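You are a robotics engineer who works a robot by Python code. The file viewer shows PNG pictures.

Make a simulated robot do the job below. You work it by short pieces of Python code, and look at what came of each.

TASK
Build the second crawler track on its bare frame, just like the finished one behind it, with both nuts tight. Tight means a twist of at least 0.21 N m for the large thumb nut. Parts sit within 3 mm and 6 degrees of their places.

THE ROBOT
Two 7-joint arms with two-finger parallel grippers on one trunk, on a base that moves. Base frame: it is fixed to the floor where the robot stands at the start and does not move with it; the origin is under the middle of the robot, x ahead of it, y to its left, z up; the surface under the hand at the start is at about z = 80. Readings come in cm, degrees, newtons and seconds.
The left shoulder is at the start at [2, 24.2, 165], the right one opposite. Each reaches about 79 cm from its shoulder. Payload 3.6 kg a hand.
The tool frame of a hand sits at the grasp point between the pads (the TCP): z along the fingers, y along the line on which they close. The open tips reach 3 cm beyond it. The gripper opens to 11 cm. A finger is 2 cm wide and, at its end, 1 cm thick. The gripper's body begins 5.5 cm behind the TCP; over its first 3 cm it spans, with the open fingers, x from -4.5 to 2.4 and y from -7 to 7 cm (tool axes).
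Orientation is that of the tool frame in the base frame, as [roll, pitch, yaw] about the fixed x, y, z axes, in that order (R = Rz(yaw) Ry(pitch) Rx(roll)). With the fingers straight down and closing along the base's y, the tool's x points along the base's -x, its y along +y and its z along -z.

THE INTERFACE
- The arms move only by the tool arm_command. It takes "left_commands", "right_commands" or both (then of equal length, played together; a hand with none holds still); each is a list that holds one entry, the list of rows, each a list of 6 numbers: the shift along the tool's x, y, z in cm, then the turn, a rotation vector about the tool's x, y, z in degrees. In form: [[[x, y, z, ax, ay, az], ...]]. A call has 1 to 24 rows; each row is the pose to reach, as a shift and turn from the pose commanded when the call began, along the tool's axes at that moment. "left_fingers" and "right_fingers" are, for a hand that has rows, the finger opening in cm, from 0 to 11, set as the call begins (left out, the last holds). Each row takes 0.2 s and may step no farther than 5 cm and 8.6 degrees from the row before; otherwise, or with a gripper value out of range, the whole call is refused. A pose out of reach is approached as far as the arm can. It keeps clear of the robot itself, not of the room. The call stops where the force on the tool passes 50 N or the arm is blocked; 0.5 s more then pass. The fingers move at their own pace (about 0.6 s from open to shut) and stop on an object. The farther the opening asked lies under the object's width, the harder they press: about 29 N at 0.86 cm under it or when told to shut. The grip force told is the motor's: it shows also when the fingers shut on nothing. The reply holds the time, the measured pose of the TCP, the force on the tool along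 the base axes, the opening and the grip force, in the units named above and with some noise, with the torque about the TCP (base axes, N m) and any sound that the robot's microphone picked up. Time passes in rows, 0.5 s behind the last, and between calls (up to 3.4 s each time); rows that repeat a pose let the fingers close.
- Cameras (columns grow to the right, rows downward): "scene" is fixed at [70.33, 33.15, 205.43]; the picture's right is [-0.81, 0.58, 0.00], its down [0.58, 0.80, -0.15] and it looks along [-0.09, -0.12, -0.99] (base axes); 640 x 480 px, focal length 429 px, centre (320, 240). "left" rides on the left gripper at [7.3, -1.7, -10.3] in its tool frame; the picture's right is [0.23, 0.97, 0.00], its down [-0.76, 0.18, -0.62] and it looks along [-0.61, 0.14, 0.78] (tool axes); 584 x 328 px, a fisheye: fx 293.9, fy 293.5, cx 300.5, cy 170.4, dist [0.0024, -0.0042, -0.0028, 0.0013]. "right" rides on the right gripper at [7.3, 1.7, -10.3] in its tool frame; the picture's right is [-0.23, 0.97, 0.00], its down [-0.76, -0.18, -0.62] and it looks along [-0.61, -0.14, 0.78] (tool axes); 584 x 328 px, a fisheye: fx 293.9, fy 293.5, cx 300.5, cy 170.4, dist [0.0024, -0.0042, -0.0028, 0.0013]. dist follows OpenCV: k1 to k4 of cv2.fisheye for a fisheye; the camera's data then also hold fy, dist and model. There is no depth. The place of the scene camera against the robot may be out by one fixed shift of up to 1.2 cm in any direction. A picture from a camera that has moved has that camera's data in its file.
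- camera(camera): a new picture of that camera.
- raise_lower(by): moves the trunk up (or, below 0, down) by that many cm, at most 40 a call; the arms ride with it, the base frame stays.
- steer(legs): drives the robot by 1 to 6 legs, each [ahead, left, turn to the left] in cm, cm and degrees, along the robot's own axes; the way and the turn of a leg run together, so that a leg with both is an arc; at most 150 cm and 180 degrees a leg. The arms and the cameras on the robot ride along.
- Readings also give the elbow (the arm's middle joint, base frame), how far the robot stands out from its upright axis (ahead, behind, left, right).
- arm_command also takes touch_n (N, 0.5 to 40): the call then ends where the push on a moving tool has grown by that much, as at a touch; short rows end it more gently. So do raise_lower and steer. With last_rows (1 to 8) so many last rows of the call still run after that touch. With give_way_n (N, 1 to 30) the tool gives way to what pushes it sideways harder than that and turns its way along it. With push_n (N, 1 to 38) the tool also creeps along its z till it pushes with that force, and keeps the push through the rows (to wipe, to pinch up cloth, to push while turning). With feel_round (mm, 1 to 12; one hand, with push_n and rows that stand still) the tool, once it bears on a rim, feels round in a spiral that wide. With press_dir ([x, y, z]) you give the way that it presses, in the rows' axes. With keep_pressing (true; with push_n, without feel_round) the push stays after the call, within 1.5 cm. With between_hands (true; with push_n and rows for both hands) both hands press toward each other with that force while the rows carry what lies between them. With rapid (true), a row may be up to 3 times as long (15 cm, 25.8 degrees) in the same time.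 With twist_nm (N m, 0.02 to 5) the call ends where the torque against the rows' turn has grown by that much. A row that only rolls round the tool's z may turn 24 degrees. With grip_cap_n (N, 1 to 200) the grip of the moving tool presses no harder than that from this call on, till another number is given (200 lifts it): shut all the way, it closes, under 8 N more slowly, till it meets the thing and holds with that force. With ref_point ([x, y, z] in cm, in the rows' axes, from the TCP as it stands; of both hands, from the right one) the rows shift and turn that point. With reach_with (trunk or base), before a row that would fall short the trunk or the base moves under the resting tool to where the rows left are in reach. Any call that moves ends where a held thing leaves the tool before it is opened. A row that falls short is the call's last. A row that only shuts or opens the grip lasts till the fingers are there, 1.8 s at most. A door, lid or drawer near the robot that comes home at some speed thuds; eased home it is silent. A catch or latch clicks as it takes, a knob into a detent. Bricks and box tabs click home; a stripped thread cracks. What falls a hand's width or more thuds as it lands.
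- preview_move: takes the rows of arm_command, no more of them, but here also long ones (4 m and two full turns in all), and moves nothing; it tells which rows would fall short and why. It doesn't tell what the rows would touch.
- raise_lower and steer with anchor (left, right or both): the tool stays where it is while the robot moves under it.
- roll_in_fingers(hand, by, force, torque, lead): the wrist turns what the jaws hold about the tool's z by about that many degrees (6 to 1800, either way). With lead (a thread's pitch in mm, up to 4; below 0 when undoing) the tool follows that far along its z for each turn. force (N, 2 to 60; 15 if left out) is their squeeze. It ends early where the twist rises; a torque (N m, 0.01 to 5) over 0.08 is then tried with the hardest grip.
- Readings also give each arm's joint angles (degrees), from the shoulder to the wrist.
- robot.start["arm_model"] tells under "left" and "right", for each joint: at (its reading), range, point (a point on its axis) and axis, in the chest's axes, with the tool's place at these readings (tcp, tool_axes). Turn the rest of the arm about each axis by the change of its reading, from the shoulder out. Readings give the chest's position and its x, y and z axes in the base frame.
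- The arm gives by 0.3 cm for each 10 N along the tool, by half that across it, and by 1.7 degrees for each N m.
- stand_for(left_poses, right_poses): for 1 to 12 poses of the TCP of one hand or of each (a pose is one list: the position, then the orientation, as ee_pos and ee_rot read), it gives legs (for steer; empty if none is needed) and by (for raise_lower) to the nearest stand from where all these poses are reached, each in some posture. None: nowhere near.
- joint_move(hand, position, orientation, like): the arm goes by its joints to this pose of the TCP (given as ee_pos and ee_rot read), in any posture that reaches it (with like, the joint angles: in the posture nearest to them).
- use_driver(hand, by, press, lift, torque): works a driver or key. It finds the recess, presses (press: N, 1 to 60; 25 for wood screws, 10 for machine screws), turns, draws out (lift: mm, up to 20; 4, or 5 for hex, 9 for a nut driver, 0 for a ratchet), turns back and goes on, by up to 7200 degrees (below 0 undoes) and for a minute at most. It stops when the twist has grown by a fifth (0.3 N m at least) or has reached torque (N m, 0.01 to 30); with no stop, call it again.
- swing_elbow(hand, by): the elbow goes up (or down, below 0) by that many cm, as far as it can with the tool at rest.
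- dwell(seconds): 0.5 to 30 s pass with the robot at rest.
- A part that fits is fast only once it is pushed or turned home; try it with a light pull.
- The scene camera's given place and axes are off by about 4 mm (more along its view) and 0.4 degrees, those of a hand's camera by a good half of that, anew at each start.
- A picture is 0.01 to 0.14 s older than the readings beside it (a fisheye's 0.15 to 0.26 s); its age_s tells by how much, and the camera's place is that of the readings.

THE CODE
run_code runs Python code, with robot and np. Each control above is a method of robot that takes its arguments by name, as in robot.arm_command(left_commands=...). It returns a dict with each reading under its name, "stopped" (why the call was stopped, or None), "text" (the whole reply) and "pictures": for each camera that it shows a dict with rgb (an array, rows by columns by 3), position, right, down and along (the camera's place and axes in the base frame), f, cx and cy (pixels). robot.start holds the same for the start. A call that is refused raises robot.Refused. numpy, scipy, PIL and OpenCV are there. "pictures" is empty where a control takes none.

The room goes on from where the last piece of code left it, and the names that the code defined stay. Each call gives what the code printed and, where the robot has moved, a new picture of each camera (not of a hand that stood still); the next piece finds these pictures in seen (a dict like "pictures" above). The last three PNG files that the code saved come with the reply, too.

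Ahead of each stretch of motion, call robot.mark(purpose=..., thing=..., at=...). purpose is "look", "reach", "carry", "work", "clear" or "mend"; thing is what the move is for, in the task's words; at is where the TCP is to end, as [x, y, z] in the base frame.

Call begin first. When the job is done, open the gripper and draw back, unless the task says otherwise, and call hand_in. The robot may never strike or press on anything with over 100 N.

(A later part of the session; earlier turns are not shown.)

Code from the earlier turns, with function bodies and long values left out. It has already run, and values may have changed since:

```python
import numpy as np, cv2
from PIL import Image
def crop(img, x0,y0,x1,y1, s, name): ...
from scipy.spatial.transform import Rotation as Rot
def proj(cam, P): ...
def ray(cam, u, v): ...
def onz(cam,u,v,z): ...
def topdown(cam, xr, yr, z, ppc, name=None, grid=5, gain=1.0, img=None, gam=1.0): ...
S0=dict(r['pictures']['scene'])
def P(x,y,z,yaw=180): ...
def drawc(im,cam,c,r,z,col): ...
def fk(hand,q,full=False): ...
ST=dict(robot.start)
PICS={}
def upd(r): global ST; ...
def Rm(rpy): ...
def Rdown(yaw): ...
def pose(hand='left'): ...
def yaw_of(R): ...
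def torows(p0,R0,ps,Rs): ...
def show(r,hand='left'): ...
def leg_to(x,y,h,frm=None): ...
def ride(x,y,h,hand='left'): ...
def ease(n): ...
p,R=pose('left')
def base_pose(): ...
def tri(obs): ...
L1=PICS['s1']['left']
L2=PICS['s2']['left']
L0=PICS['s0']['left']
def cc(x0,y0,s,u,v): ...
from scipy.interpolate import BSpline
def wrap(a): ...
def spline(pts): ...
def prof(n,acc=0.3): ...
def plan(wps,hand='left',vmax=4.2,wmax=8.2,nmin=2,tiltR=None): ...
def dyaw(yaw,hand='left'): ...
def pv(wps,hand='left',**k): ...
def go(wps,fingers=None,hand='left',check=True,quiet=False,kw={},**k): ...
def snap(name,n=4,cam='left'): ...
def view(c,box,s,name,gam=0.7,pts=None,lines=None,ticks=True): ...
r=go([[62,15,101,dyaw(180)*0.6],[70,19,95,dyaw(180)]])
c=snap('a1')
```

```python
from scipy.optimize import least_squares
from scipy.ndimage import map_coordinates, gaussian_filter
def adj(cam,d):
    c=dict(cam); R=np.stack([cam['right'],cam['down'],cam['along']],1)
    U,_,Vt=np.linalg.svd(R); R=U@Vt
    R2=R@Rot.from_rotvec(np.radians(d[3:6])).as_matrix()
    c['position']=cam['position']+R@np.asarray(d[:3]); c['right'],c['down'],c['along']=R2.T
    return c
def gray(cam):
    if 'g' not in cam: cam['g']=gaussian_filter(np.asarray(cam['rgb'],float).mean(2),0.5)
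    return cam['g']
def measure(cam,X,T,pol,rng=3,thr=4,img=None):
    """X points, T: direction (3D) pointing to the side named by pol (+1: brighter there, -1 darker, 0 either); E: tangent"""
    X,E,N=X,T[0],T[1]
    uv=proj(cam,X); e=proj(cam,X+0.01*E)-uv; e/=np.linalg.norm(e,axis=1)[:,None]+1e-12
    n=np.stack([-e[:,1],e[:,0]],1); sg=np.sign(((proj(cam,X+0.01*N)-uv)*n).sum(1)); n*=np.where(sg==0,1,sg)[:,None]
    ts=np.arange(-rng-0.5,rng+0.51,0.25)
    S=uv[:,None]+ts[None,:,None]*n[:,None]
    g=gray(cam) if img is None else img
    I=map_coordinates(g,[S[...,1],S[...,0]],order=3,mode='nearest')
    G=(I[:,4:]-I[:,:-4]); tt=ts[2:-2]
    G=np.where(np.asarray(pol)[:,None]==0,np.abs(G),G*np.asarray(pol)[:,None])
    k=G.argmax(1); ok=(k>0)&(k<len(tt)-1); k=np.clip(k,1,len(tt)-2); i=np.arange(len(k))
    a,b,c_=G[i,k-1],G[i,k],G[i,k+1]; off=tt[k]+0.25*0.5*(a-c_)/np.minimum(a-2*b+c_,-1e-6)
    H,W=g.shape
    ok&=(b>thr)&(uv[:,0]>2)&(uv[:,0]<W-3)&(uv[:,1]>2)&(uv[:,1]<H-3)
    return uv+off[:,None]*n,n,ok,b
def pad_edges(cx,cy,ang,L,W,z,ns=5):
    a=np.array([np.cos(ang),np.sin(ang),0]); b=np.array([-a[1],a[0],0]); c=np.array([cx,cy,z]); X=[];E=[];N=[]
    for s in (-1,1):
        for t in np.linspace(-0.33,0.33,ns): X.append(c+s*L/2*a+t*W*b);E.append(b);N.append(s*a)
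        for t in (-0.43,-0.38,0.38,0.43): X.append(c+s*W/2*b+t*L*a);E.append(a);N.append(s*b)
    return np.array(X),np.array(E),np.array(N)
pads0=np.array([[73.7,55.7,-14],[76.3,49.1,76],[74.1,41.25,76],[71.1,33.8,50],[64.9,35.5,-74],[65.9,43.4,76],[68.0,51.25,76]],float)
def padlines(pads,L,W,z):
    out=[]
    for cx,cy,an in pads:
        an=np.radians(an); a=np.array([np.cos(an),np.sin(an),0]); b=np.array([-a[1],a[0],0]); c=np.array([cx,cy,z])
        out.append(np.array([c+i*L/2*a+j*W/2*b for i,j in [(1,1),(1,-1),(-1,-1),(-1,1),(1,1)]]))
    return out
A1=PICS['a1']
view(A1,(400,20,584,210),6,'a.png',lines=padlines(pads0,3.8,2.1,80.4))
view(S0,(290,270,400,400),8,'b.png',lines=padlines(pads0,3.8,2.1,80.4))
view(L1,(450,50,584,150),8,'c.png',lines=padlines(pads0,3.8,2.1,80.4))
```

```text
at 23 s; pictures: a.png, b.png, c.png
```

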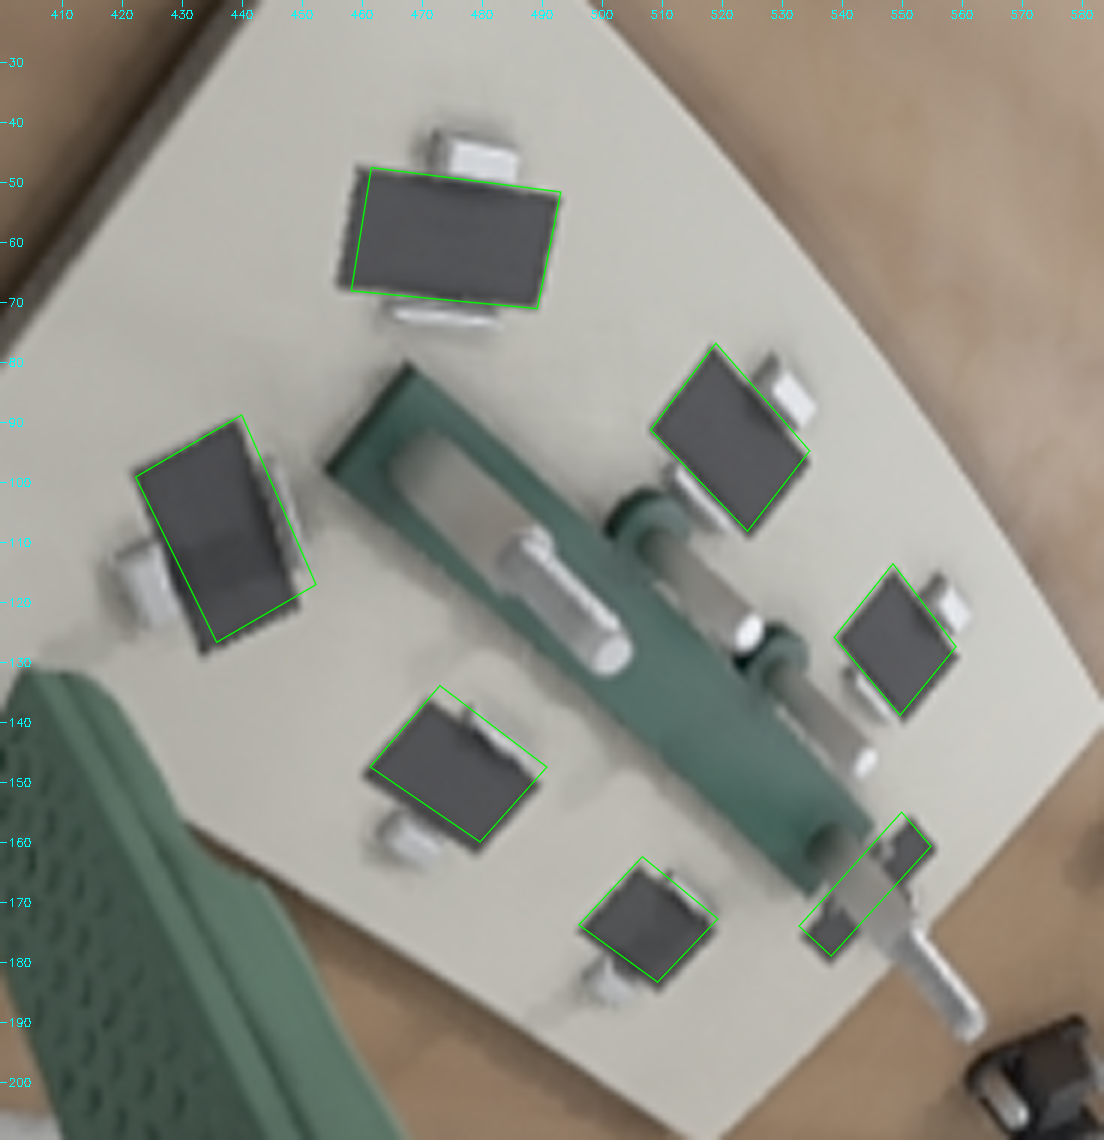

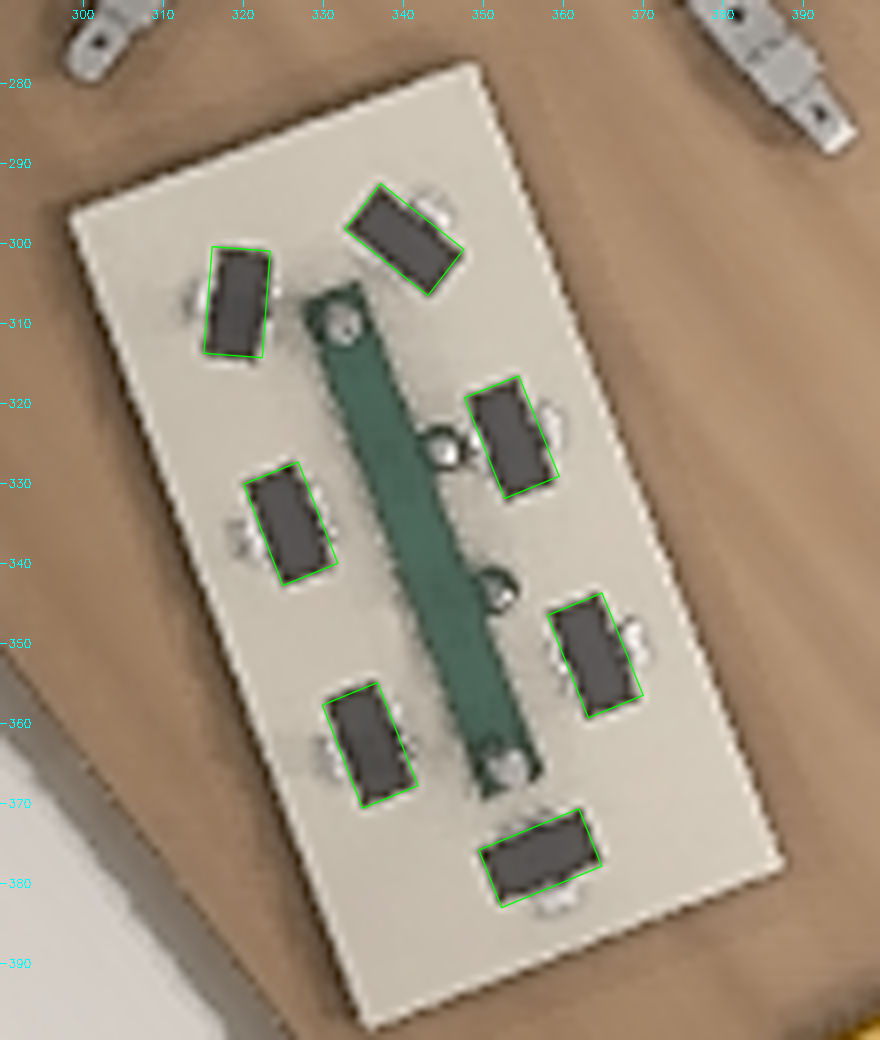

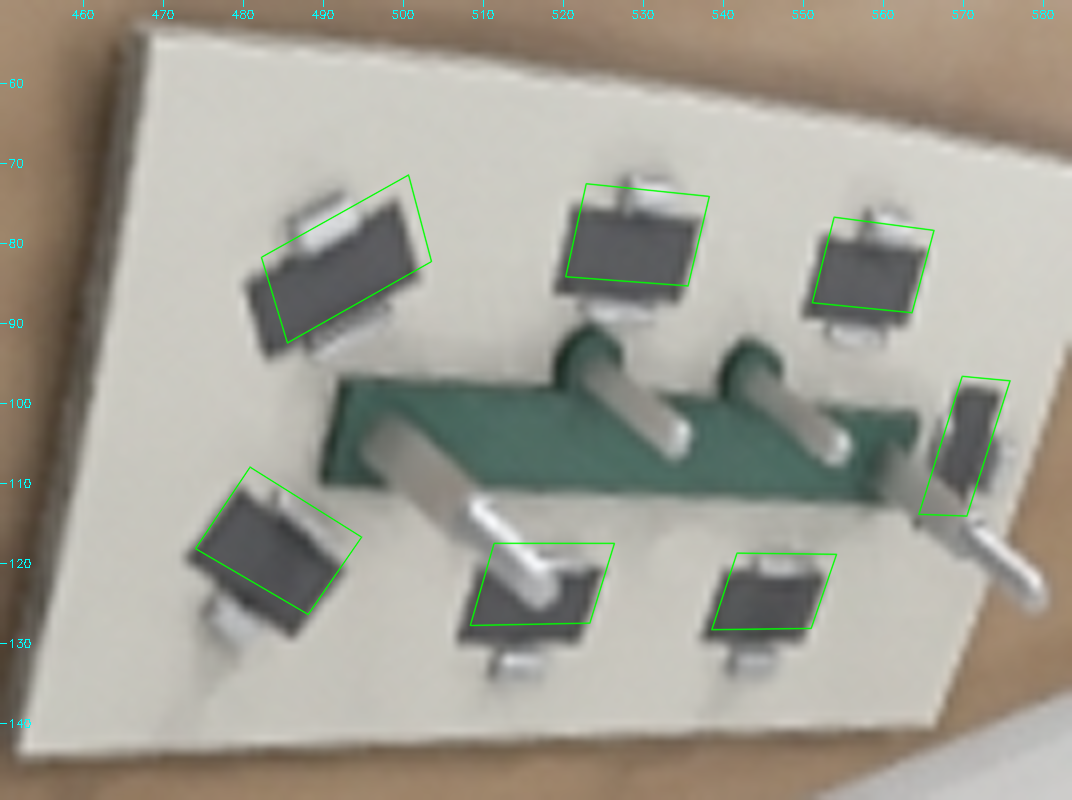

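```python
HE=np.zeros(6); SC=np.zeros(6); EPS={}
FR=dict(pads=pads0.copy(),L=3.8,W=2.1,z=80.4)
PICS['L0']=L0;PICS['L1']=L1;PICS['L2']=L2;PICS['S0']=S0
def camof(name,he=None,sc=None,eps=None):
    c=PICS[name]; gray(c)
    if c.get('model')!='fisheye': return adj(c,SC if sc is None else sc)
    e=EPS.get(name,np.zeros(6)) if eps is None else eps
    return adj(c,(HE if he is None else he)+e)
def frame_edges(pads,L,W,z,sel=range(7)):
    o=[pad_edges(pads[i][0],pads[i][1],np.radians(pads[i][2]),L,W,z) for i in sel]
    return [np.concatenate([a[k] for a in o]) for k in range(3)]
FVIEWS={'S0':list(range(7)),'L1':list(range(7)),'L2':[2,3,4,5],'a1':list(range(7))}
PTS={}  # name -> list of (view,(u,v))
PTX={}
def ba(iters=3,rng=(4,2,1.5),verbose=True):
    global HE,SC
    names=sorted(set(FVIEWS)|{v for o in PTS.values() for v,_ in o}); hv=[n for n in names if PICS[n].get('model')=='fisheye']
    pk=list(PTS)
    for k in pk:
        if k not in PTX: PTX[k]=tri([(camof(v),uv) for v,uv in PTS[k]])[0]
    x=np.r_[HE,SC,FR['pads'].ravel(),FR['L'],FR['W'],FR['z'],FR.get('bias',[0,0]),np.ravel([EPS.get(n,np.zeros(6)) for n in hv]),np.ravel([PTX[k] for k in pk])]
    def un(x):
        d=dict(he=x[:6],sc=x[6:12],pads=x[12:33].reshape(7,3),L=x[33],W=x[34],z=x[35],bias=x[36:38]); o=38+6*len(hv)
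        d['eps']=dict(zip(hv,x[38:o].reshape(-1,6))); d['X']=dict(zip(pk,x[o:].reshape(-1,3)))
        d['cams']={n:camof(n,d['he'],d['sc'],d['eps'].get(n)) for n in names}; return d
    for it in range(iters):
        d=un(x); M={}
        for n,sel in FVIEWS.items():
            X,E,N=frame_edges(d['pads'],d['L'],d['W'],d['z'],sel)
            m,nn,ok,st=measure(d['cams'][n],X,(E,N),np.ones(len(X)),rng=rng[min(it,len(rng)-1)],thr=15)
            ok&=st>0.55*np.median(st[ok]); M[n]=(m,nn,ok)
        def res(x,split=False):
            d=un(x); R={}; allX=frame_edges(d['pads'],d['L'],d['W'],d['z'])[0].reshape(7,-1,3)
            for n,sel in FVIEWS.items():
                m,nn,ok=M[n]; X=allX[sel].reshape(-1,3)
                R[n]=((((proj(d['cams'][n],X)-m)*nn).sum(1)+d['bias'][int(n in hv)])[ok])/0.3
            for k in pk: R['p'+k]=np.ravel([proj(d['cams'][v],d['X'][k])-uv for v,uv in PTS[k]])/0.4
            if split: return R
            v=np.concatenate(list(R.values())); v=np.sign(v)*np.sqrt(2*np.log1p(v*v/2))
            pr=[d['he']/[.15,.15,.15,.15,.15,.15],d['sc']/[.6,.6,.7,.3,.3,.3],d['bias']/0.3]+[e/[.05,.05,.05,.06,.06,.06] for e in d['eps'].values()]
            return np.concatenate([v]+pr)
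        sol=least_squares(res,x,method='lm' ,x_scale=1.0,max_nfev=3000); x=sol.x
    d=un(x); HE=d['he'].copy(); SC=d['sc'].copy(); EPS.update(d['eps']); PTX.update(d['X'])
    FR.update(pads=d['pads'].copy(),L=d['L'],W=d['W'],z=d['z'],bias=d['bias'])
    sd=np.sqrt(np.diag(np.linalg.pinv(sol.jac.T@sol.jac)))
    if verbose:
        print('HE',HE.round(3),'+-',sd[:6].round(3)); print('SC',SC.round(2)); print(FR['pads'].round(2),'+-',sd[12:15].round(3)); print('L W z',np.round([FR['L'],FR['W'],FR['z']],3),sd[33:36].round(3),FR['bias'].round(2))
        print({k:(len(v),round(float(np.median(np.abs(v))*0.3),2)) for k,v in res(x,True).items()})
        print({k:v.round(2).tolist() for k,v in d['eps'].items()})
np.set_printoptions(suppress=True,linewidth=160)
ba(4,(4,3,2,1.5))
view(camof('a1'),(400,20,584,210),6,'a.png',lines=padlines(FR['pads'],FR['L'],FR['W'],FR['z']))
view(A1,(280,95,340,180),14,'b.png',gam=0.55)
view(A1,(130,0,265,150),8,'c.png',gam=0.55)
```

```text
HE [ 0.032 -0.063 -0.053  0.044  0.062  0.059] +- [0.125 0.126 0.136 0.09  0.101 0.111]
SC [-0.13 -0.37  0.11  0.14 -0.09 -0.24]
[[ 73.35  54.81 -15.05]
 [ 75.97  48.25  75.35]
 [ 73.92  40.51  75.53]
 [ 70.92  33.19  45.25]
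 [ 64.76  34.81 -74.68]
 [ 65.77  42.66  75.16]
 [ 67.82  50.4   75.19]] +- [0.158 0.157 0.651]
L W z [ 3.987  2.014 81.172] [0.03  0.022 0.212] [-0.11 -0.06]
{'S0': (126, 0.09), 'L1': (118, 0.08), 'L2': (66, 0.06), 'a1': (126, 0.06)}
{'L1': [0.01, -0.02, -0.02, 0.01, 0.02, 0.01], 'L2': [0.01, 0.03, -0.01, -0.03, 0.02, 0.02], 'a1': [-0.02, -0.03, 0.02, 0.03, -0.03, -0.02]}
at 23 s; pictures: a.png, b.png, c.png
```

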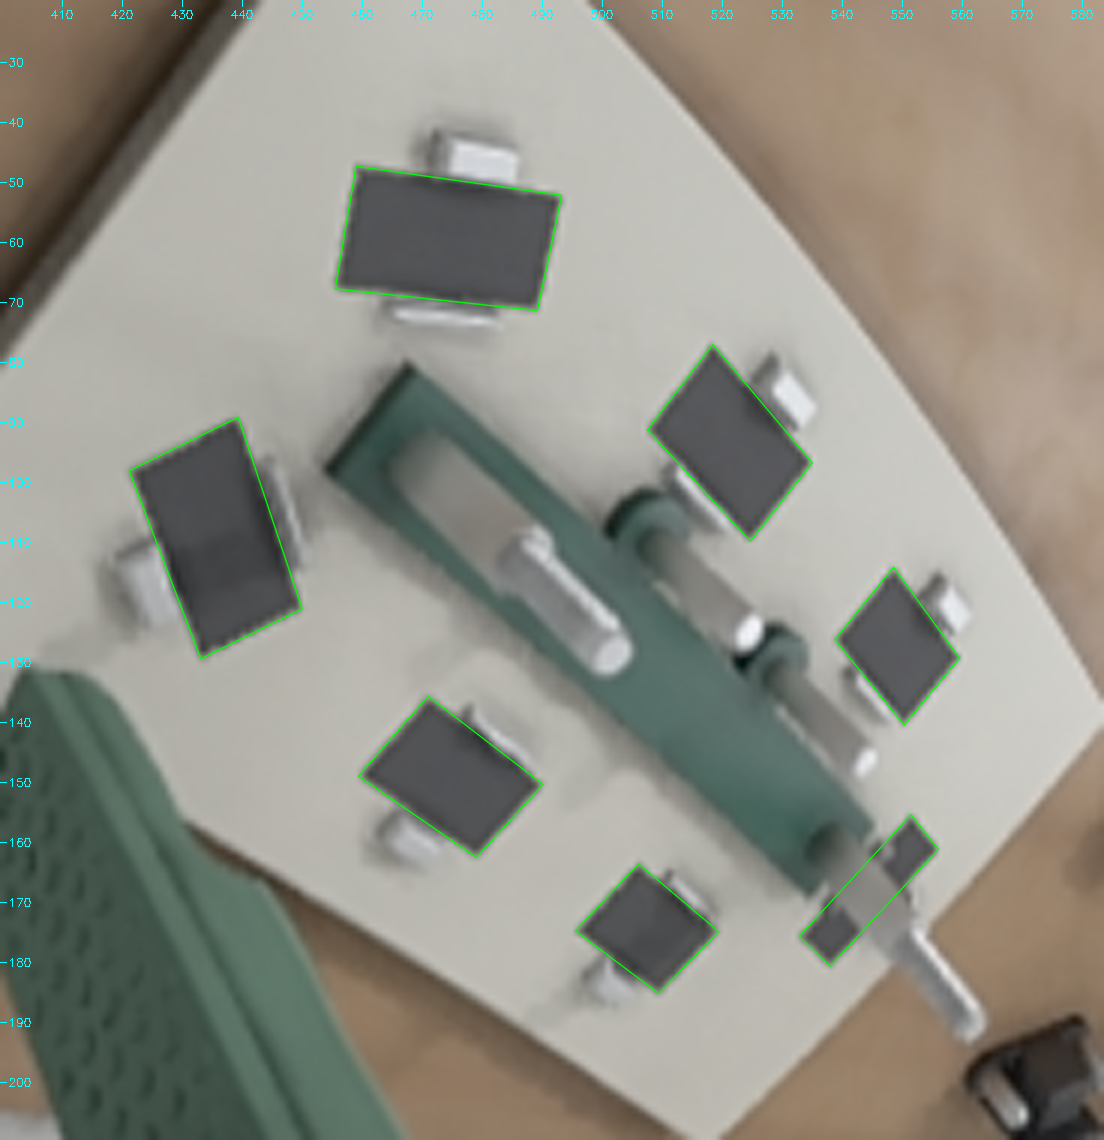

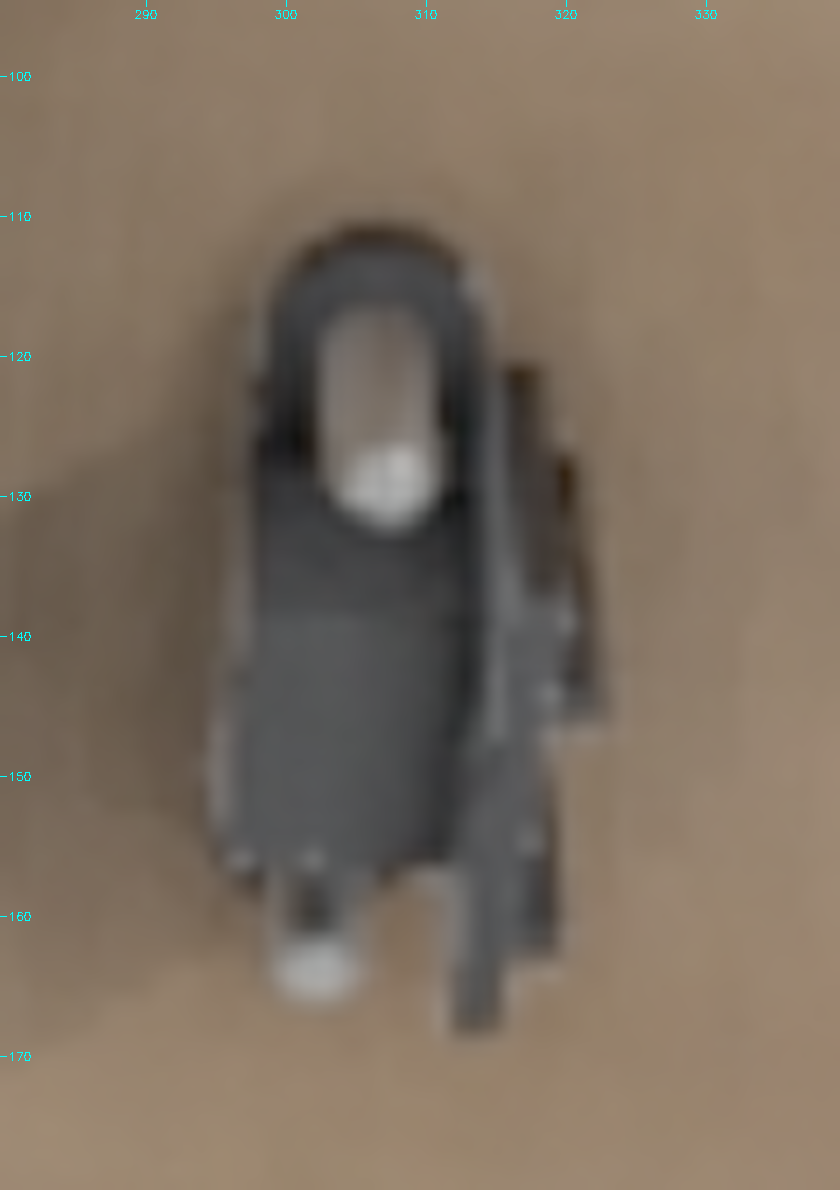

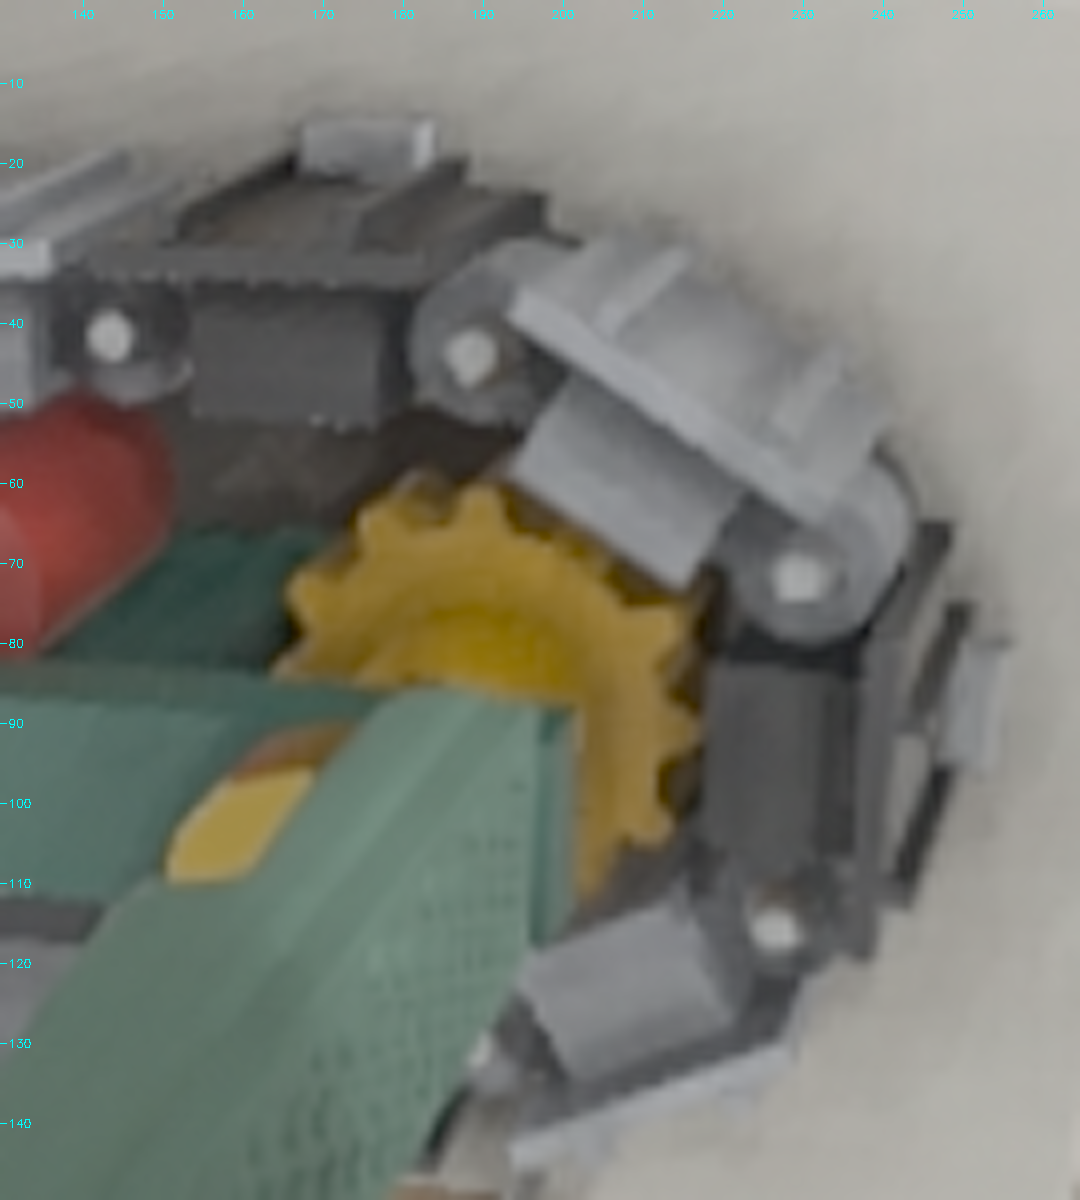

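```python
def pair(cam,uv1,uv2,d=4.0):
    a,b=onz(cam,*uv1,80),onz(cam,*uv2,80); k=d/np.linalg.norm(a-b); C=cam['position']
    return C+(a-C)*k,C+(b-C)*k
cA=camof('a1')
print(pair(cA,(307.2,129.3),(302.3,163.8)))
print(pair(cA,(143.3,41.8),(188.3,43.8)),pair(cA,(188.3,43.8),(229.4,71.9)),pair(cA,(229.4,71.9),(226.6,115.7)),pair(cA,(143.3,41.8),(104.3,41.7)))
LK=dict(r0=0.75,h0=0.6,rp=0.33,hp=2.3,ba=1.05,bb=0.75,hb=2.6,s0=0.85,s1=1.15,sa=1.95,hs=2.8,ga=0.95,gw=0.15,g1=1.45,hg=2.8,
        er=0.8,eh=0.4,he=1.6,gsa=1.75,ghb=2.0,ghs=2.4)
def Tl(x,y,z,phi,R=None):
    """link frame; phi = direction of the outward normal (deg)"""
    b=np.array([np.cos(np.radians(phi)),np.sin(np.radians(phi)),0]); a=np.array([b[1],-b[0],0]); M=np.stack([a,b,[0,0,1]],1)
    return lambda Q:np.asarray(Q,float)@M.T+[x,y,z]
def circ(a,b,z,r,t0=0,t1=360,n=33):
    t=np.radians(np.linspace(t0,t1,n)); return np.stack([a+r*np.cos(t),b+r*np.sin(t),np.full(n,z)],1)
def rect(a0,a1,b0,b1,z): return np.array([[a0,b0,z],[a1,b0,z],[a1,b1,z],[a0,b1,z],[a0,b0,z]],float)
def box(a0,a1,b0,b1,z0,z1,bottom=True):
    o=[rect(a0,a1,b0,b1,z1)]+[np.array([[a,b,z0],[a,b,z1]],float) for a in (a0,a1) for b in (b0,b1)]
    return o+([rect(a0,a1,b0,b1,z0)] if bottom else [])
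def dark_wire(k=None):
    k=k or LK; G=(0,255,0); Y=(255,255,0); Rr=(255,60,60); o=[]
    for s in (-1,1):
        o+=[(circ(2*s,0,k['hp'],k['rp']*0.7),Rr),(circ(2*s,0,k['h0'],k['rp']),Rr),(circ(2*s,0,k['h0'],k['r0'],-90*s,90*s if s>0 else 270),G),(circ(2*s,0,0,k['r0'],-90*s,90*s if s>0 else 270),G)]
        o+=[(l,Y) for l in box(s*k['ga']-k['gw'],s*k['ga']+k['gw'],k['s1'],k['g1'],0,k['hg'],False)[:1]]
    o+=[(rect(-k['ba'],k['ba'],-k['bb'],k['bb'],k['hb']),G)]+[(l,Y) for l in box(-k['sa'],k['sa'],k['s0'],k['s1'],0,k['hs'],False)]
    return o
def place(w,T): return [(T(l),c) for l,c in w]
p1,p2=pair(cA,(307.2,129.3),(302.3,163.8)); m=(p1+p2)/2; phi=np.degrees(np.arctan2(*(p2-p1)[1::-1]))+90
print(m,phi)
# table height from the foot of the frame plate
for uv in [(368.5,114.5),(410,52)]: print(onz(cA,*uv,80.3))
view(cA,(280,95,340,180),14,'b.png',gam=0.55,lines=place(dark_wire(),Tl(m[0],m[1],m[2]-LK['hp'],phi)))
W=[]
for u1,u2,sg in [((143.3,41.8),(188.3,43.8),90),((229.4,71.9),(226.6,115.7),90)]:
    p1,p2=pair(cA,u1,u2); m_=(p1+p2)/2; ph=np.degrees(np.arctan2(*(p2-p1)[1::-1]))+sg; W+=place(dark_wire(),Tl(m_[0],m_[1],m_[2]-LK['hp'],ph))
view(cA,(130,0,265,150),8,'c.png',gam=0.55,lines=W)
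```

```text
(array([75.71719374, 21.36641403, 82.05796085]), array([79.68857757, 21.84402319, 82.05796085]))
(array([69.45868487,  6.34532095, 83.36243929]), array([69.24897013, 10.33981963, 83.36243929])) (array([69.19031587, 10.40252835, 83.55210386]), array([71.02694823, 13.95594665, 83.55210386])) (array([71.07952184, 13.93371364, 83.41867478]), array([75.07458256, 14.13243427, 83.41867478])) (array([69.48651447,  6.30051144, 83.27515748]), array([69.69839198,  2.30612689, 83.27515748]))
[77.70288565 21.60521861 82.05796085] 96.85760826692662
[73.67843359 27.03559405 80.3       ]
[66.5493794  28.63574257 80.3       ]
at 23 s; pictures: b.png, c.png
```

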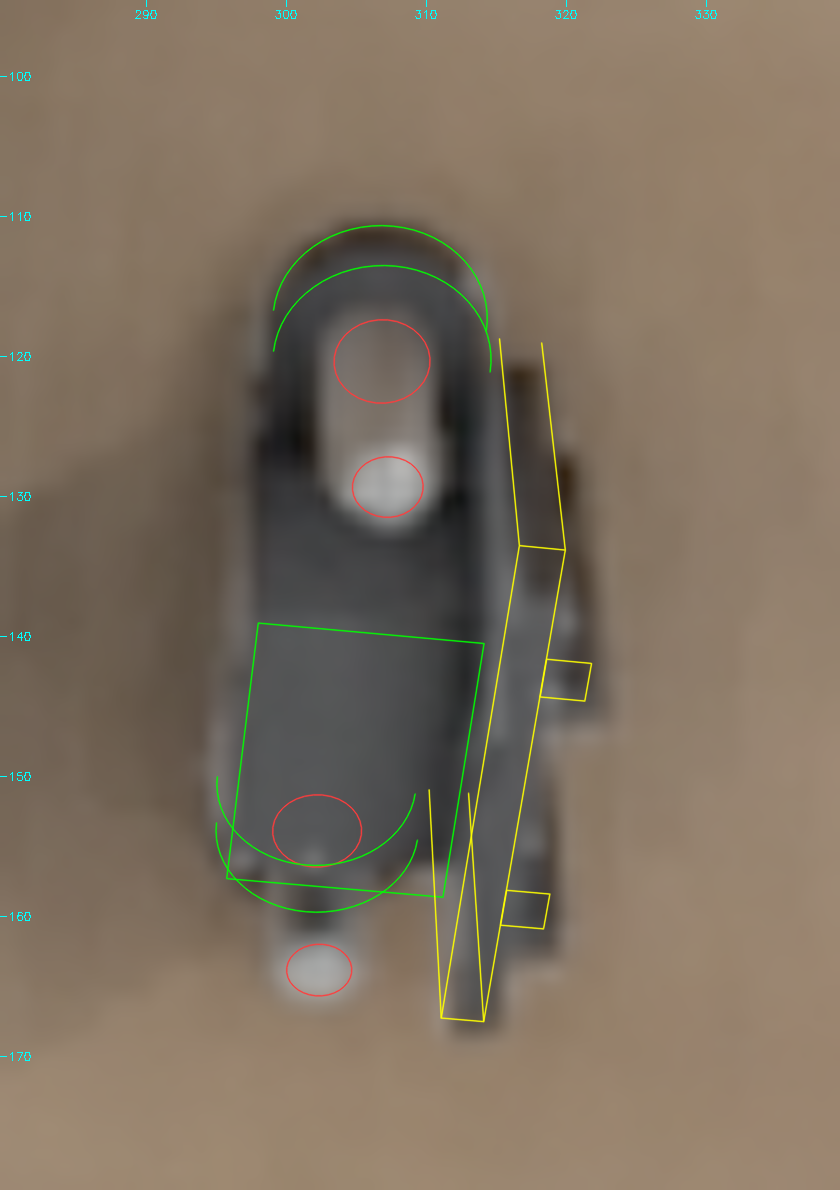

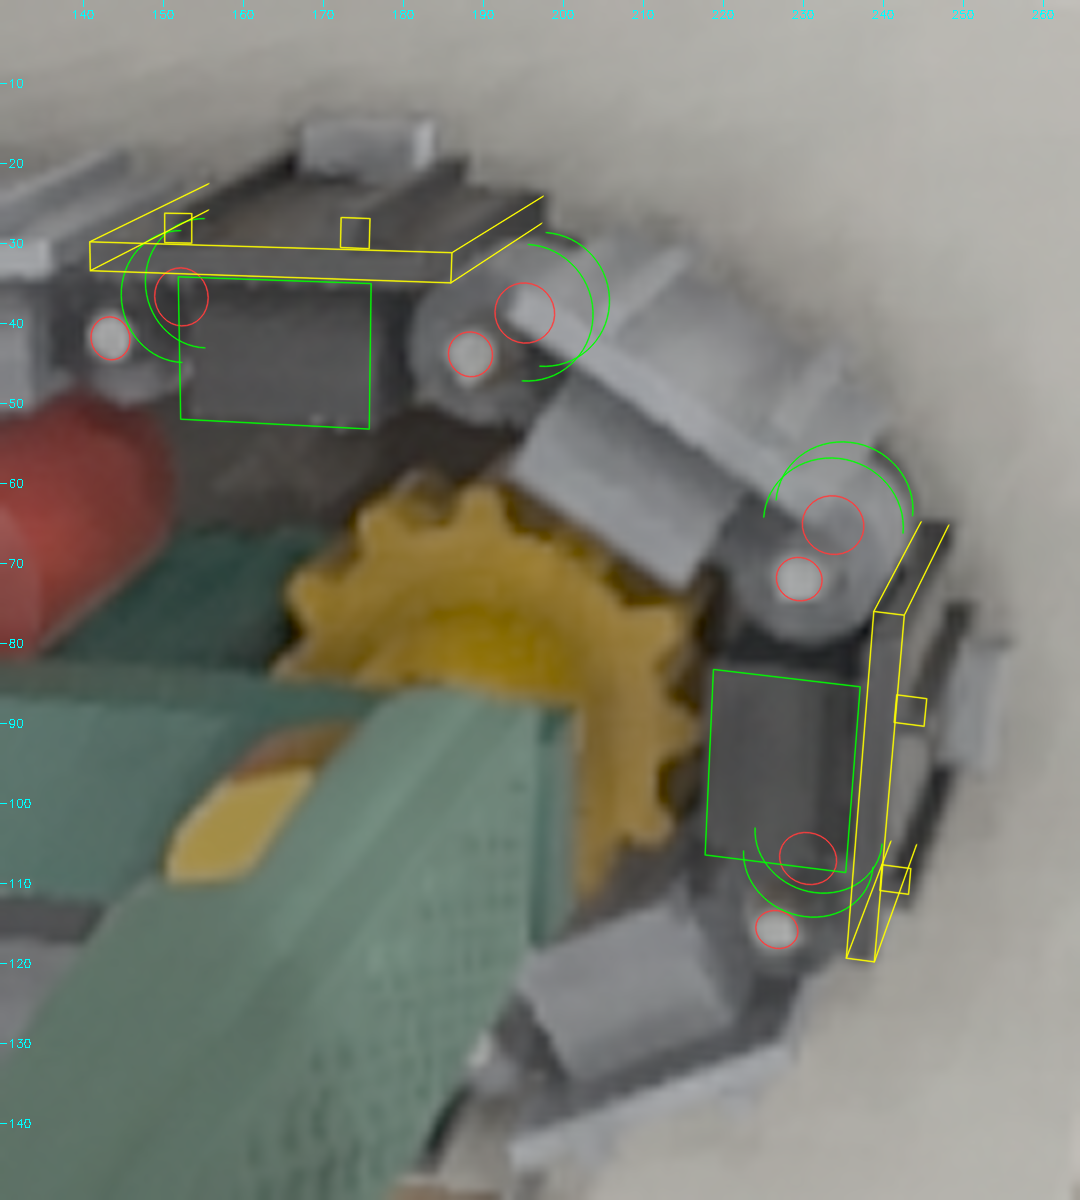

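```python
def toolcam(c,he=None):
    """the camera in the tool frame"""
    d=dict(c); p,R=pose('left') if 'ee' not in c else c['ee']
    d['position']=R.T@(c['position']-p)
    for k in ('right','down','along'): d[k]=R.T@c[k]
    return adj(d,HE if he is None else he)
tc=toolcam(A1,np.zeros(6)); print(tc['position'],tc['right'],tc['down'],tc['along'])
def finger(w,s):
    o=[]
    y0=s*w/2
    o.append((np.array([[1,y0,-3],[1,y0,3],[-1,y0,3],[-1,y0,-3]],float),(255,0,0)))
    o.append((np.array([[1,y0,3],[1,y0+s,3],[1,y0+s,0],[1,y0,0]],float),(255,255,0)))
    return o
def dens(L,n=12): return np.concatenate([np.linspace(L[i],L[i+1],n) for i in range(len(L)-1)])
FW=[(dens(l),c) for s in (-1,1) for l,c in finger(10.98,s)]
view(toolcam(A1),(380,115,480,245),8,'a.png',lines=FW)
view(toolcam(A1),(90,75,210,200),8,'b.png',lines=FW)
def fuv(X):
    a=np.radians(FR['pads'][[1,2,5,6],2].mean()); ax=np.array([np.cos(a),np.sin(a)]); vx=np.array([ax[1],-ax[0]])
    c=FR['pads'][[1,2,5,6],:2].mean(0)-2*ax; d=np.asarray(X)[:2]-c
    return np.round([d@ax,d@vx,X[2]],2)
cL1=camof('L1'); cS=camof('S0')
for n,o in dict(ax_i=[(cS,cc(280,260,7,370,352)),(cL1,(517.0,124.0)),(cA,(501.5,128.4))],ax_s=[(cS,cc(280,260,7,516,742)),(cL1,(579.0,124.5)),(cA,(561.3,190.5))],
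      p1=[(cS,cc(280,260,7,460,464)),(cL1,(534.3,104.6)),(cA,(524.4,125))],p2=[(cS,cc(280,260,7,507,587)),(cL1,(554.4,105.5)),(cA,(543.8,146.6))]).items():
    X,e=tri(o); print(n,X,e,fuv(X))
```

```text
[  7.38190713  -1.60378183 -10.37856112] [ 0.22639994  0.9740344  -0.0002358 ] [-0.76088232  0.17670473 -0.6243665 ] [-0.60811278  0.14153596  0.7811315 ]
ax_i [68.32 35.7  87.67] [[-0.0, -0.1], [0.3, -0.3], [-0.5, 0.4]] [-8.08  0.01 87.67]
ax_s [72.28 50.85 87.77] [[0.3, 0.0], [-0.3, 0.3], [0.1, 0.0]] [ 7.58 -0.   87.77]
p1 [67.94 41.39 84.81] [[-0.1, -0.0], [0.1, 0.0], [-0.1, -0.2]] [-2.67 -1.8  84.81]
p2 [69.2  46.31 84.87] [[0.1, 0.0], [-0.0, 0.3], [0.0, -0.3]] [ 2.4  -1.83 84.87]
at 23 s; pictures: a.png, b.png
```

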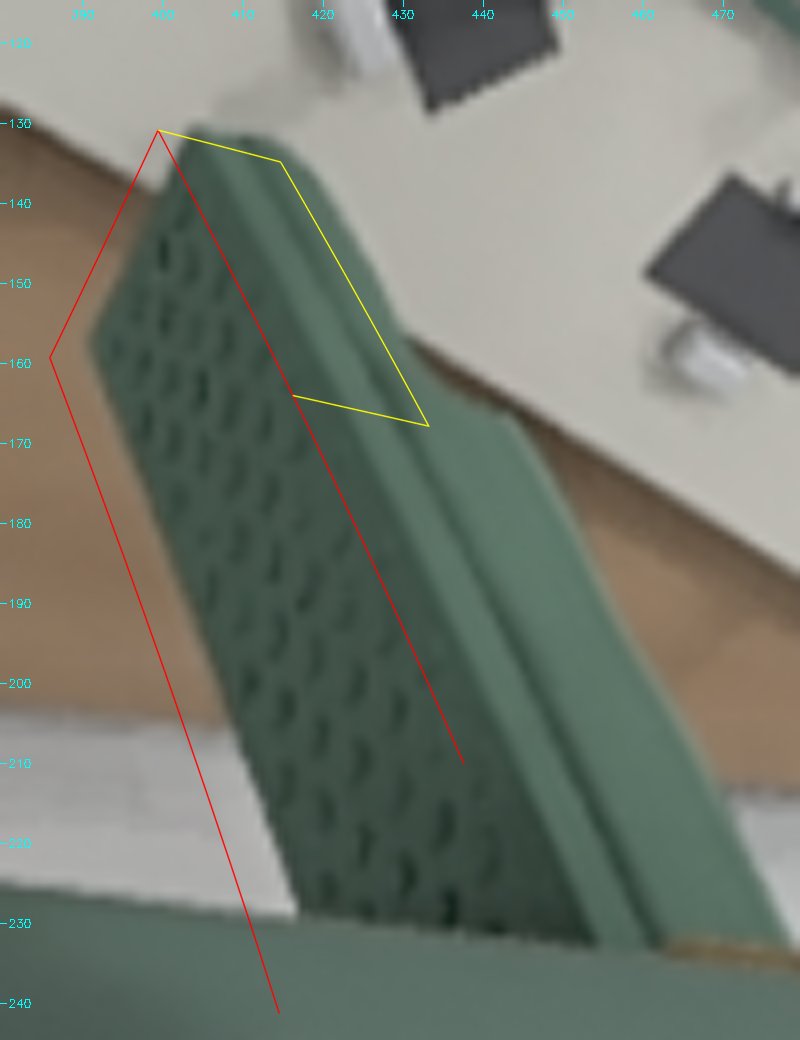

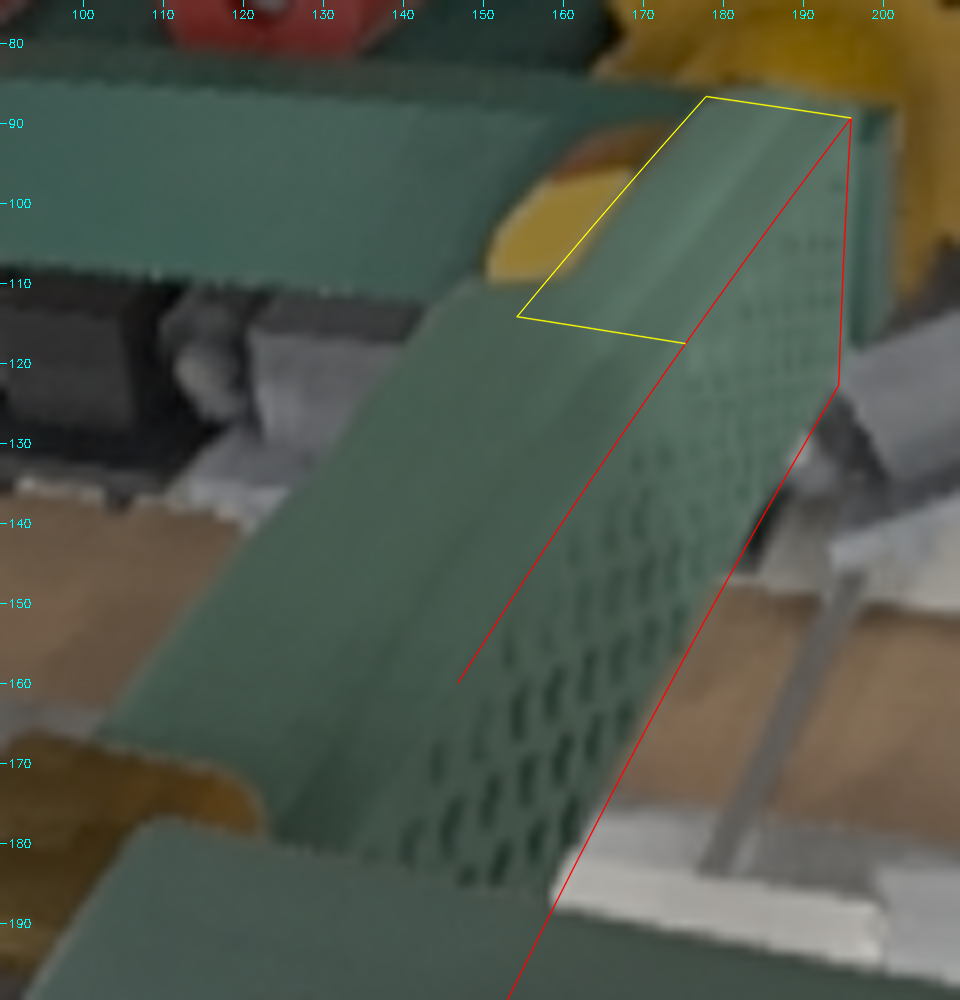

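```python
def onx(cam,u,v,x):
    d=ray(cam,u,v); return (cam['position']+d*(x-cam['position'][0])/d[0]).round(1)
print('post foot',onz(cA,197.5,147,81.1).round(1),'sign',onx(cA,199,186,80.8),onx(cA,9,191,80.8),onx(cA,35,159,80.8))
HT=[]
def camrel(c):
    p,R=c['ee']; Rc=np.stack([c['right'],c['down'],c['along']],1)
    return R.T@(c['position']-p), R.T@Rc
def nrm(phi): return np.array([np.cos(np.radians(phi)),np.sin(np.radians(phi)),0])
g=np.array([77.7,21.6,0])+0.4*nrm(96.9)
robot.mark(purpose='reach',thing='dark track link',at=[g[0],g[1],84.4])
r=go([[g[0]-1,g[1],93,dyaw(186.9)],[g[0],g[1],88,dyaw(186.9)]],fingers=4.6,vmax=3)
c=snap('a2'); print(camrel(c)[0],camrel(A1)[0])
view(camof('a2'),(240,70,380,200),8,'a.png',gam=0.55,lines=place(dark_wire(),Tl(77.7,21.6,79.8,96.9)))
view(camof('a2'),(240,70,380,200),8,'b.png',gam=0.55)
```

```text
post foot [80.6 11.  81.1] sign [80.8 12.7 86.5] [80.8 -6.  92.6] [80.8 -6.1 87.7]
t=25.1 stop: None | pos [77.62, 21.75, 87.86] rot [-179.9, 0.1, -173.0] F [-0.4, 0.0, 0.4] T [0.01, 0.03, 0.0] w 4.63 gf 0.0 
   q [99.4, 54.9, -116.4, 73.4, 120.6, -77.8, 78.0] elbow [58.1, 39.96, 118.08] base [9.32, 13.98, -32.5] chest [13.6, 11.19, 119.42]
   >> left joints allow a turn about the tool's z of: [250.0, -100.0]
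   >> stops so far: 1
[  7.29402626  -1.63899938 -10.32990135] [  7.38190713  -1.60378183 -10.37856112]
at 25 s; pictures: scene, left, a.png, b.png
```

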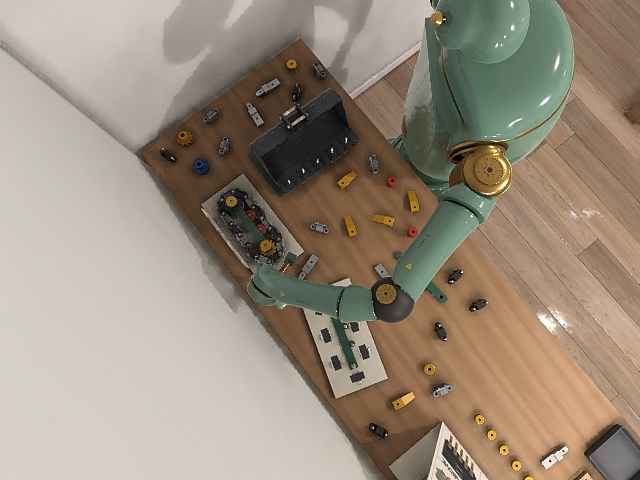

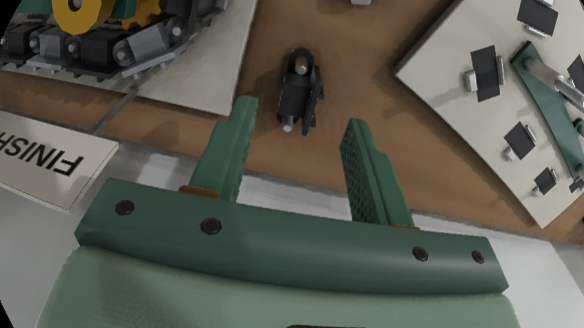

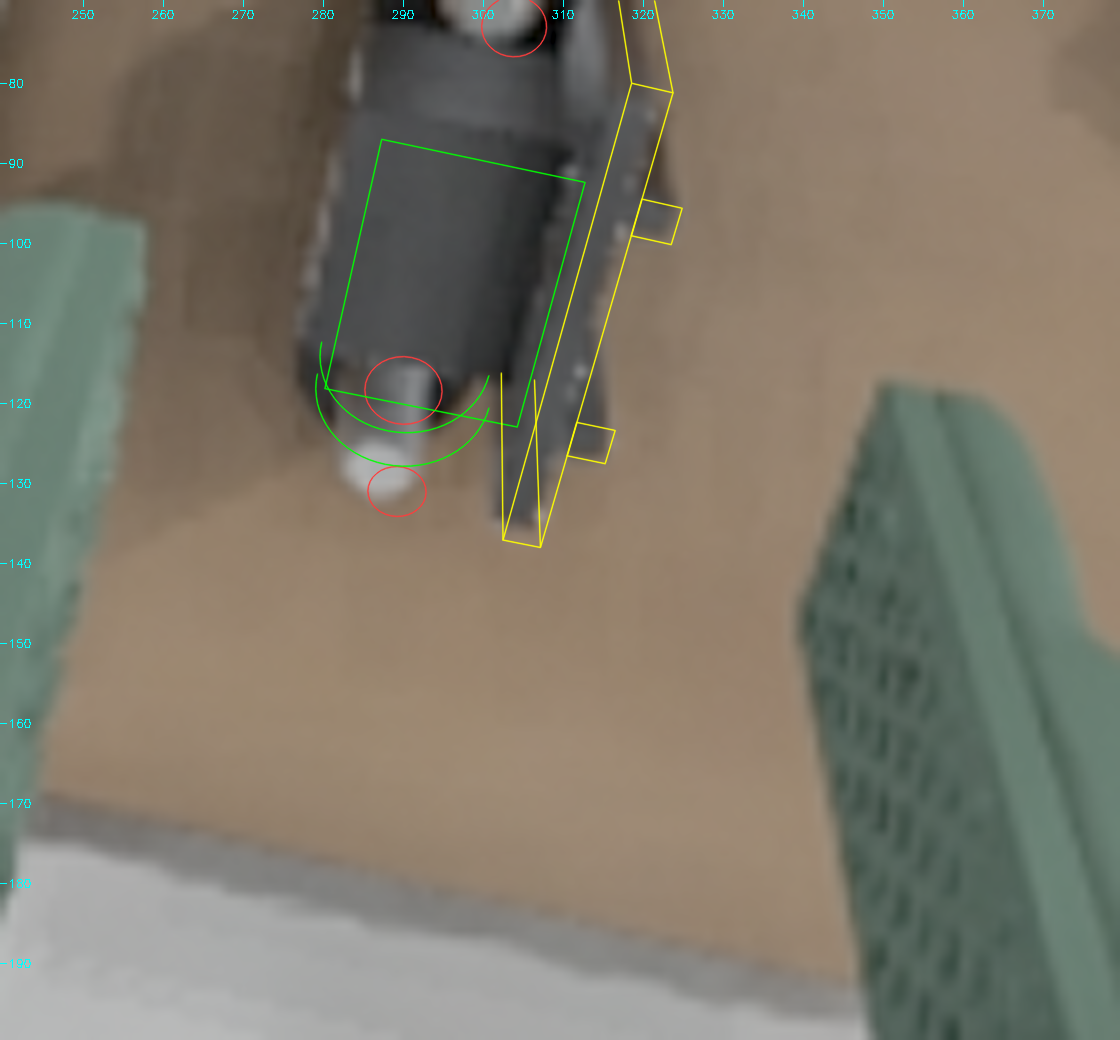

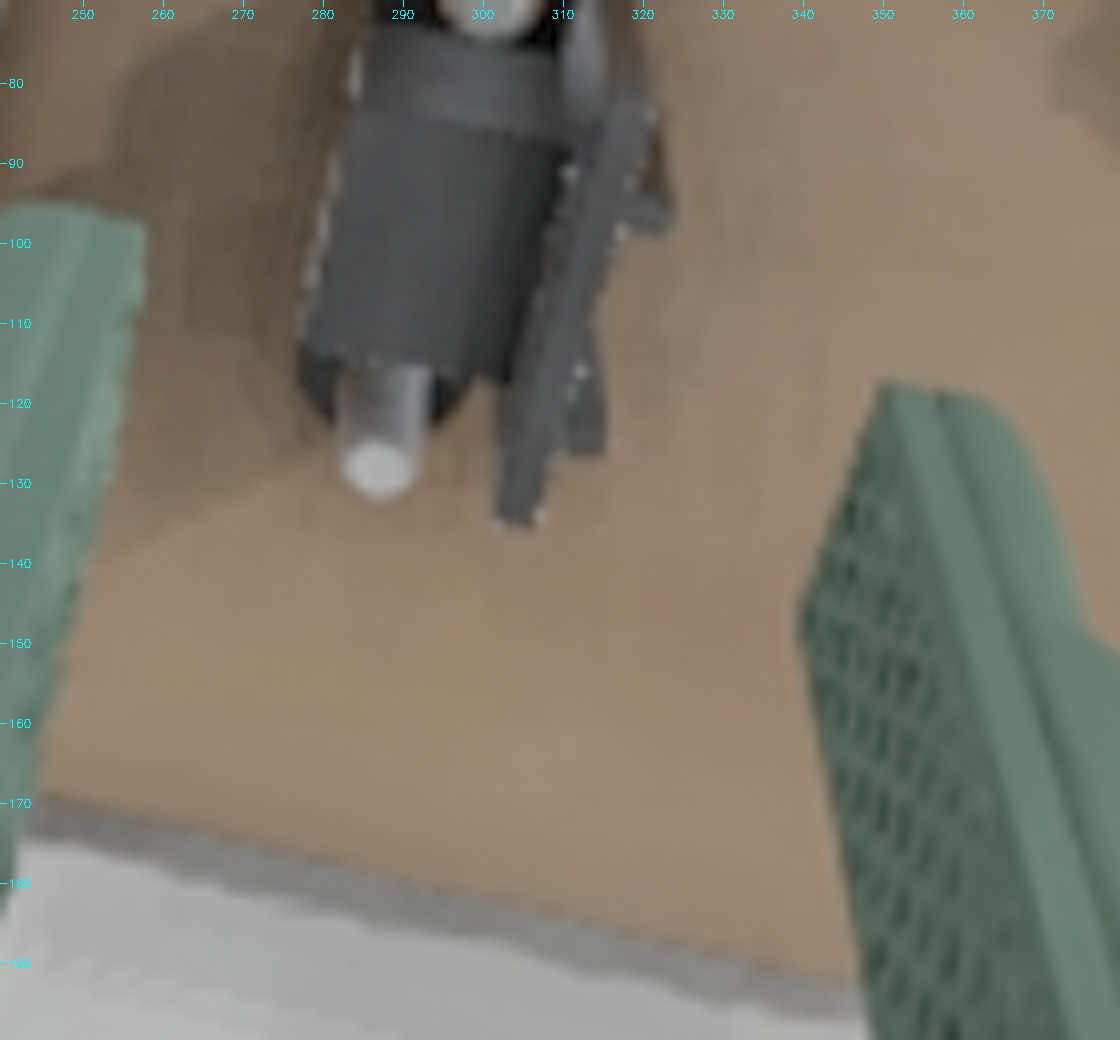

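```python
FVIEWS['a2']=[1,2,3,4]
view(camof('a2'),(265,40,340,140),11,'b.png',gam=0.5)
view(camof('a2'),(440,0,584,210),5,'a.png',lines=padlines(FR['pads'],FR['L'],FR['W'],FR['z']))
ba(3,(3,2,1.5))
```

```text
HE [-0.069  0.011  0.013  0.072 -0.033  0.065] +- [0.117 0.122 0.133 0.075 0.092 0.106]
SC [-0.23 -0.37 -0.08  0.14 -0.12 -0.15]
[[ 73.56  54.78 -15.15]
 [ 76.19  48.2   75.16]
 [ 74.12  40.44  75.3 ]
 [ 71.1   33.09  45.25]
 [ 64.92  34.74 -74.78]
 [ 65.94  42.62  75.09]
 [ 68.01  50.37  75.1 ]] +- [0.12  0.121 0.645]
L W z [ 4.01   2.033 80.934] [0.021 0.015 0.178] [-0.13 -0.08]
{'S0': (126, 0.09), 'L1': (118, 0.08), 'L2': (66, 0.07), 'a1': (126, 0.06), 'a2': (68, 0.05)}
{'L1': [0.01, -0.02, -0.02, 0.01, 0.01, 0.02], 'L2': [-0.0, 0.02, -0.0, -0.02, -0.0, 0.02], 'a1': [-0.07, -0.06, 0.06, 0.05, -0.06, -0.03], 'a2': [0.06, 0.07, -0.04, -0.03, 0.05, -0.0]}
at 25 s; pictures: b.png, a.png
```

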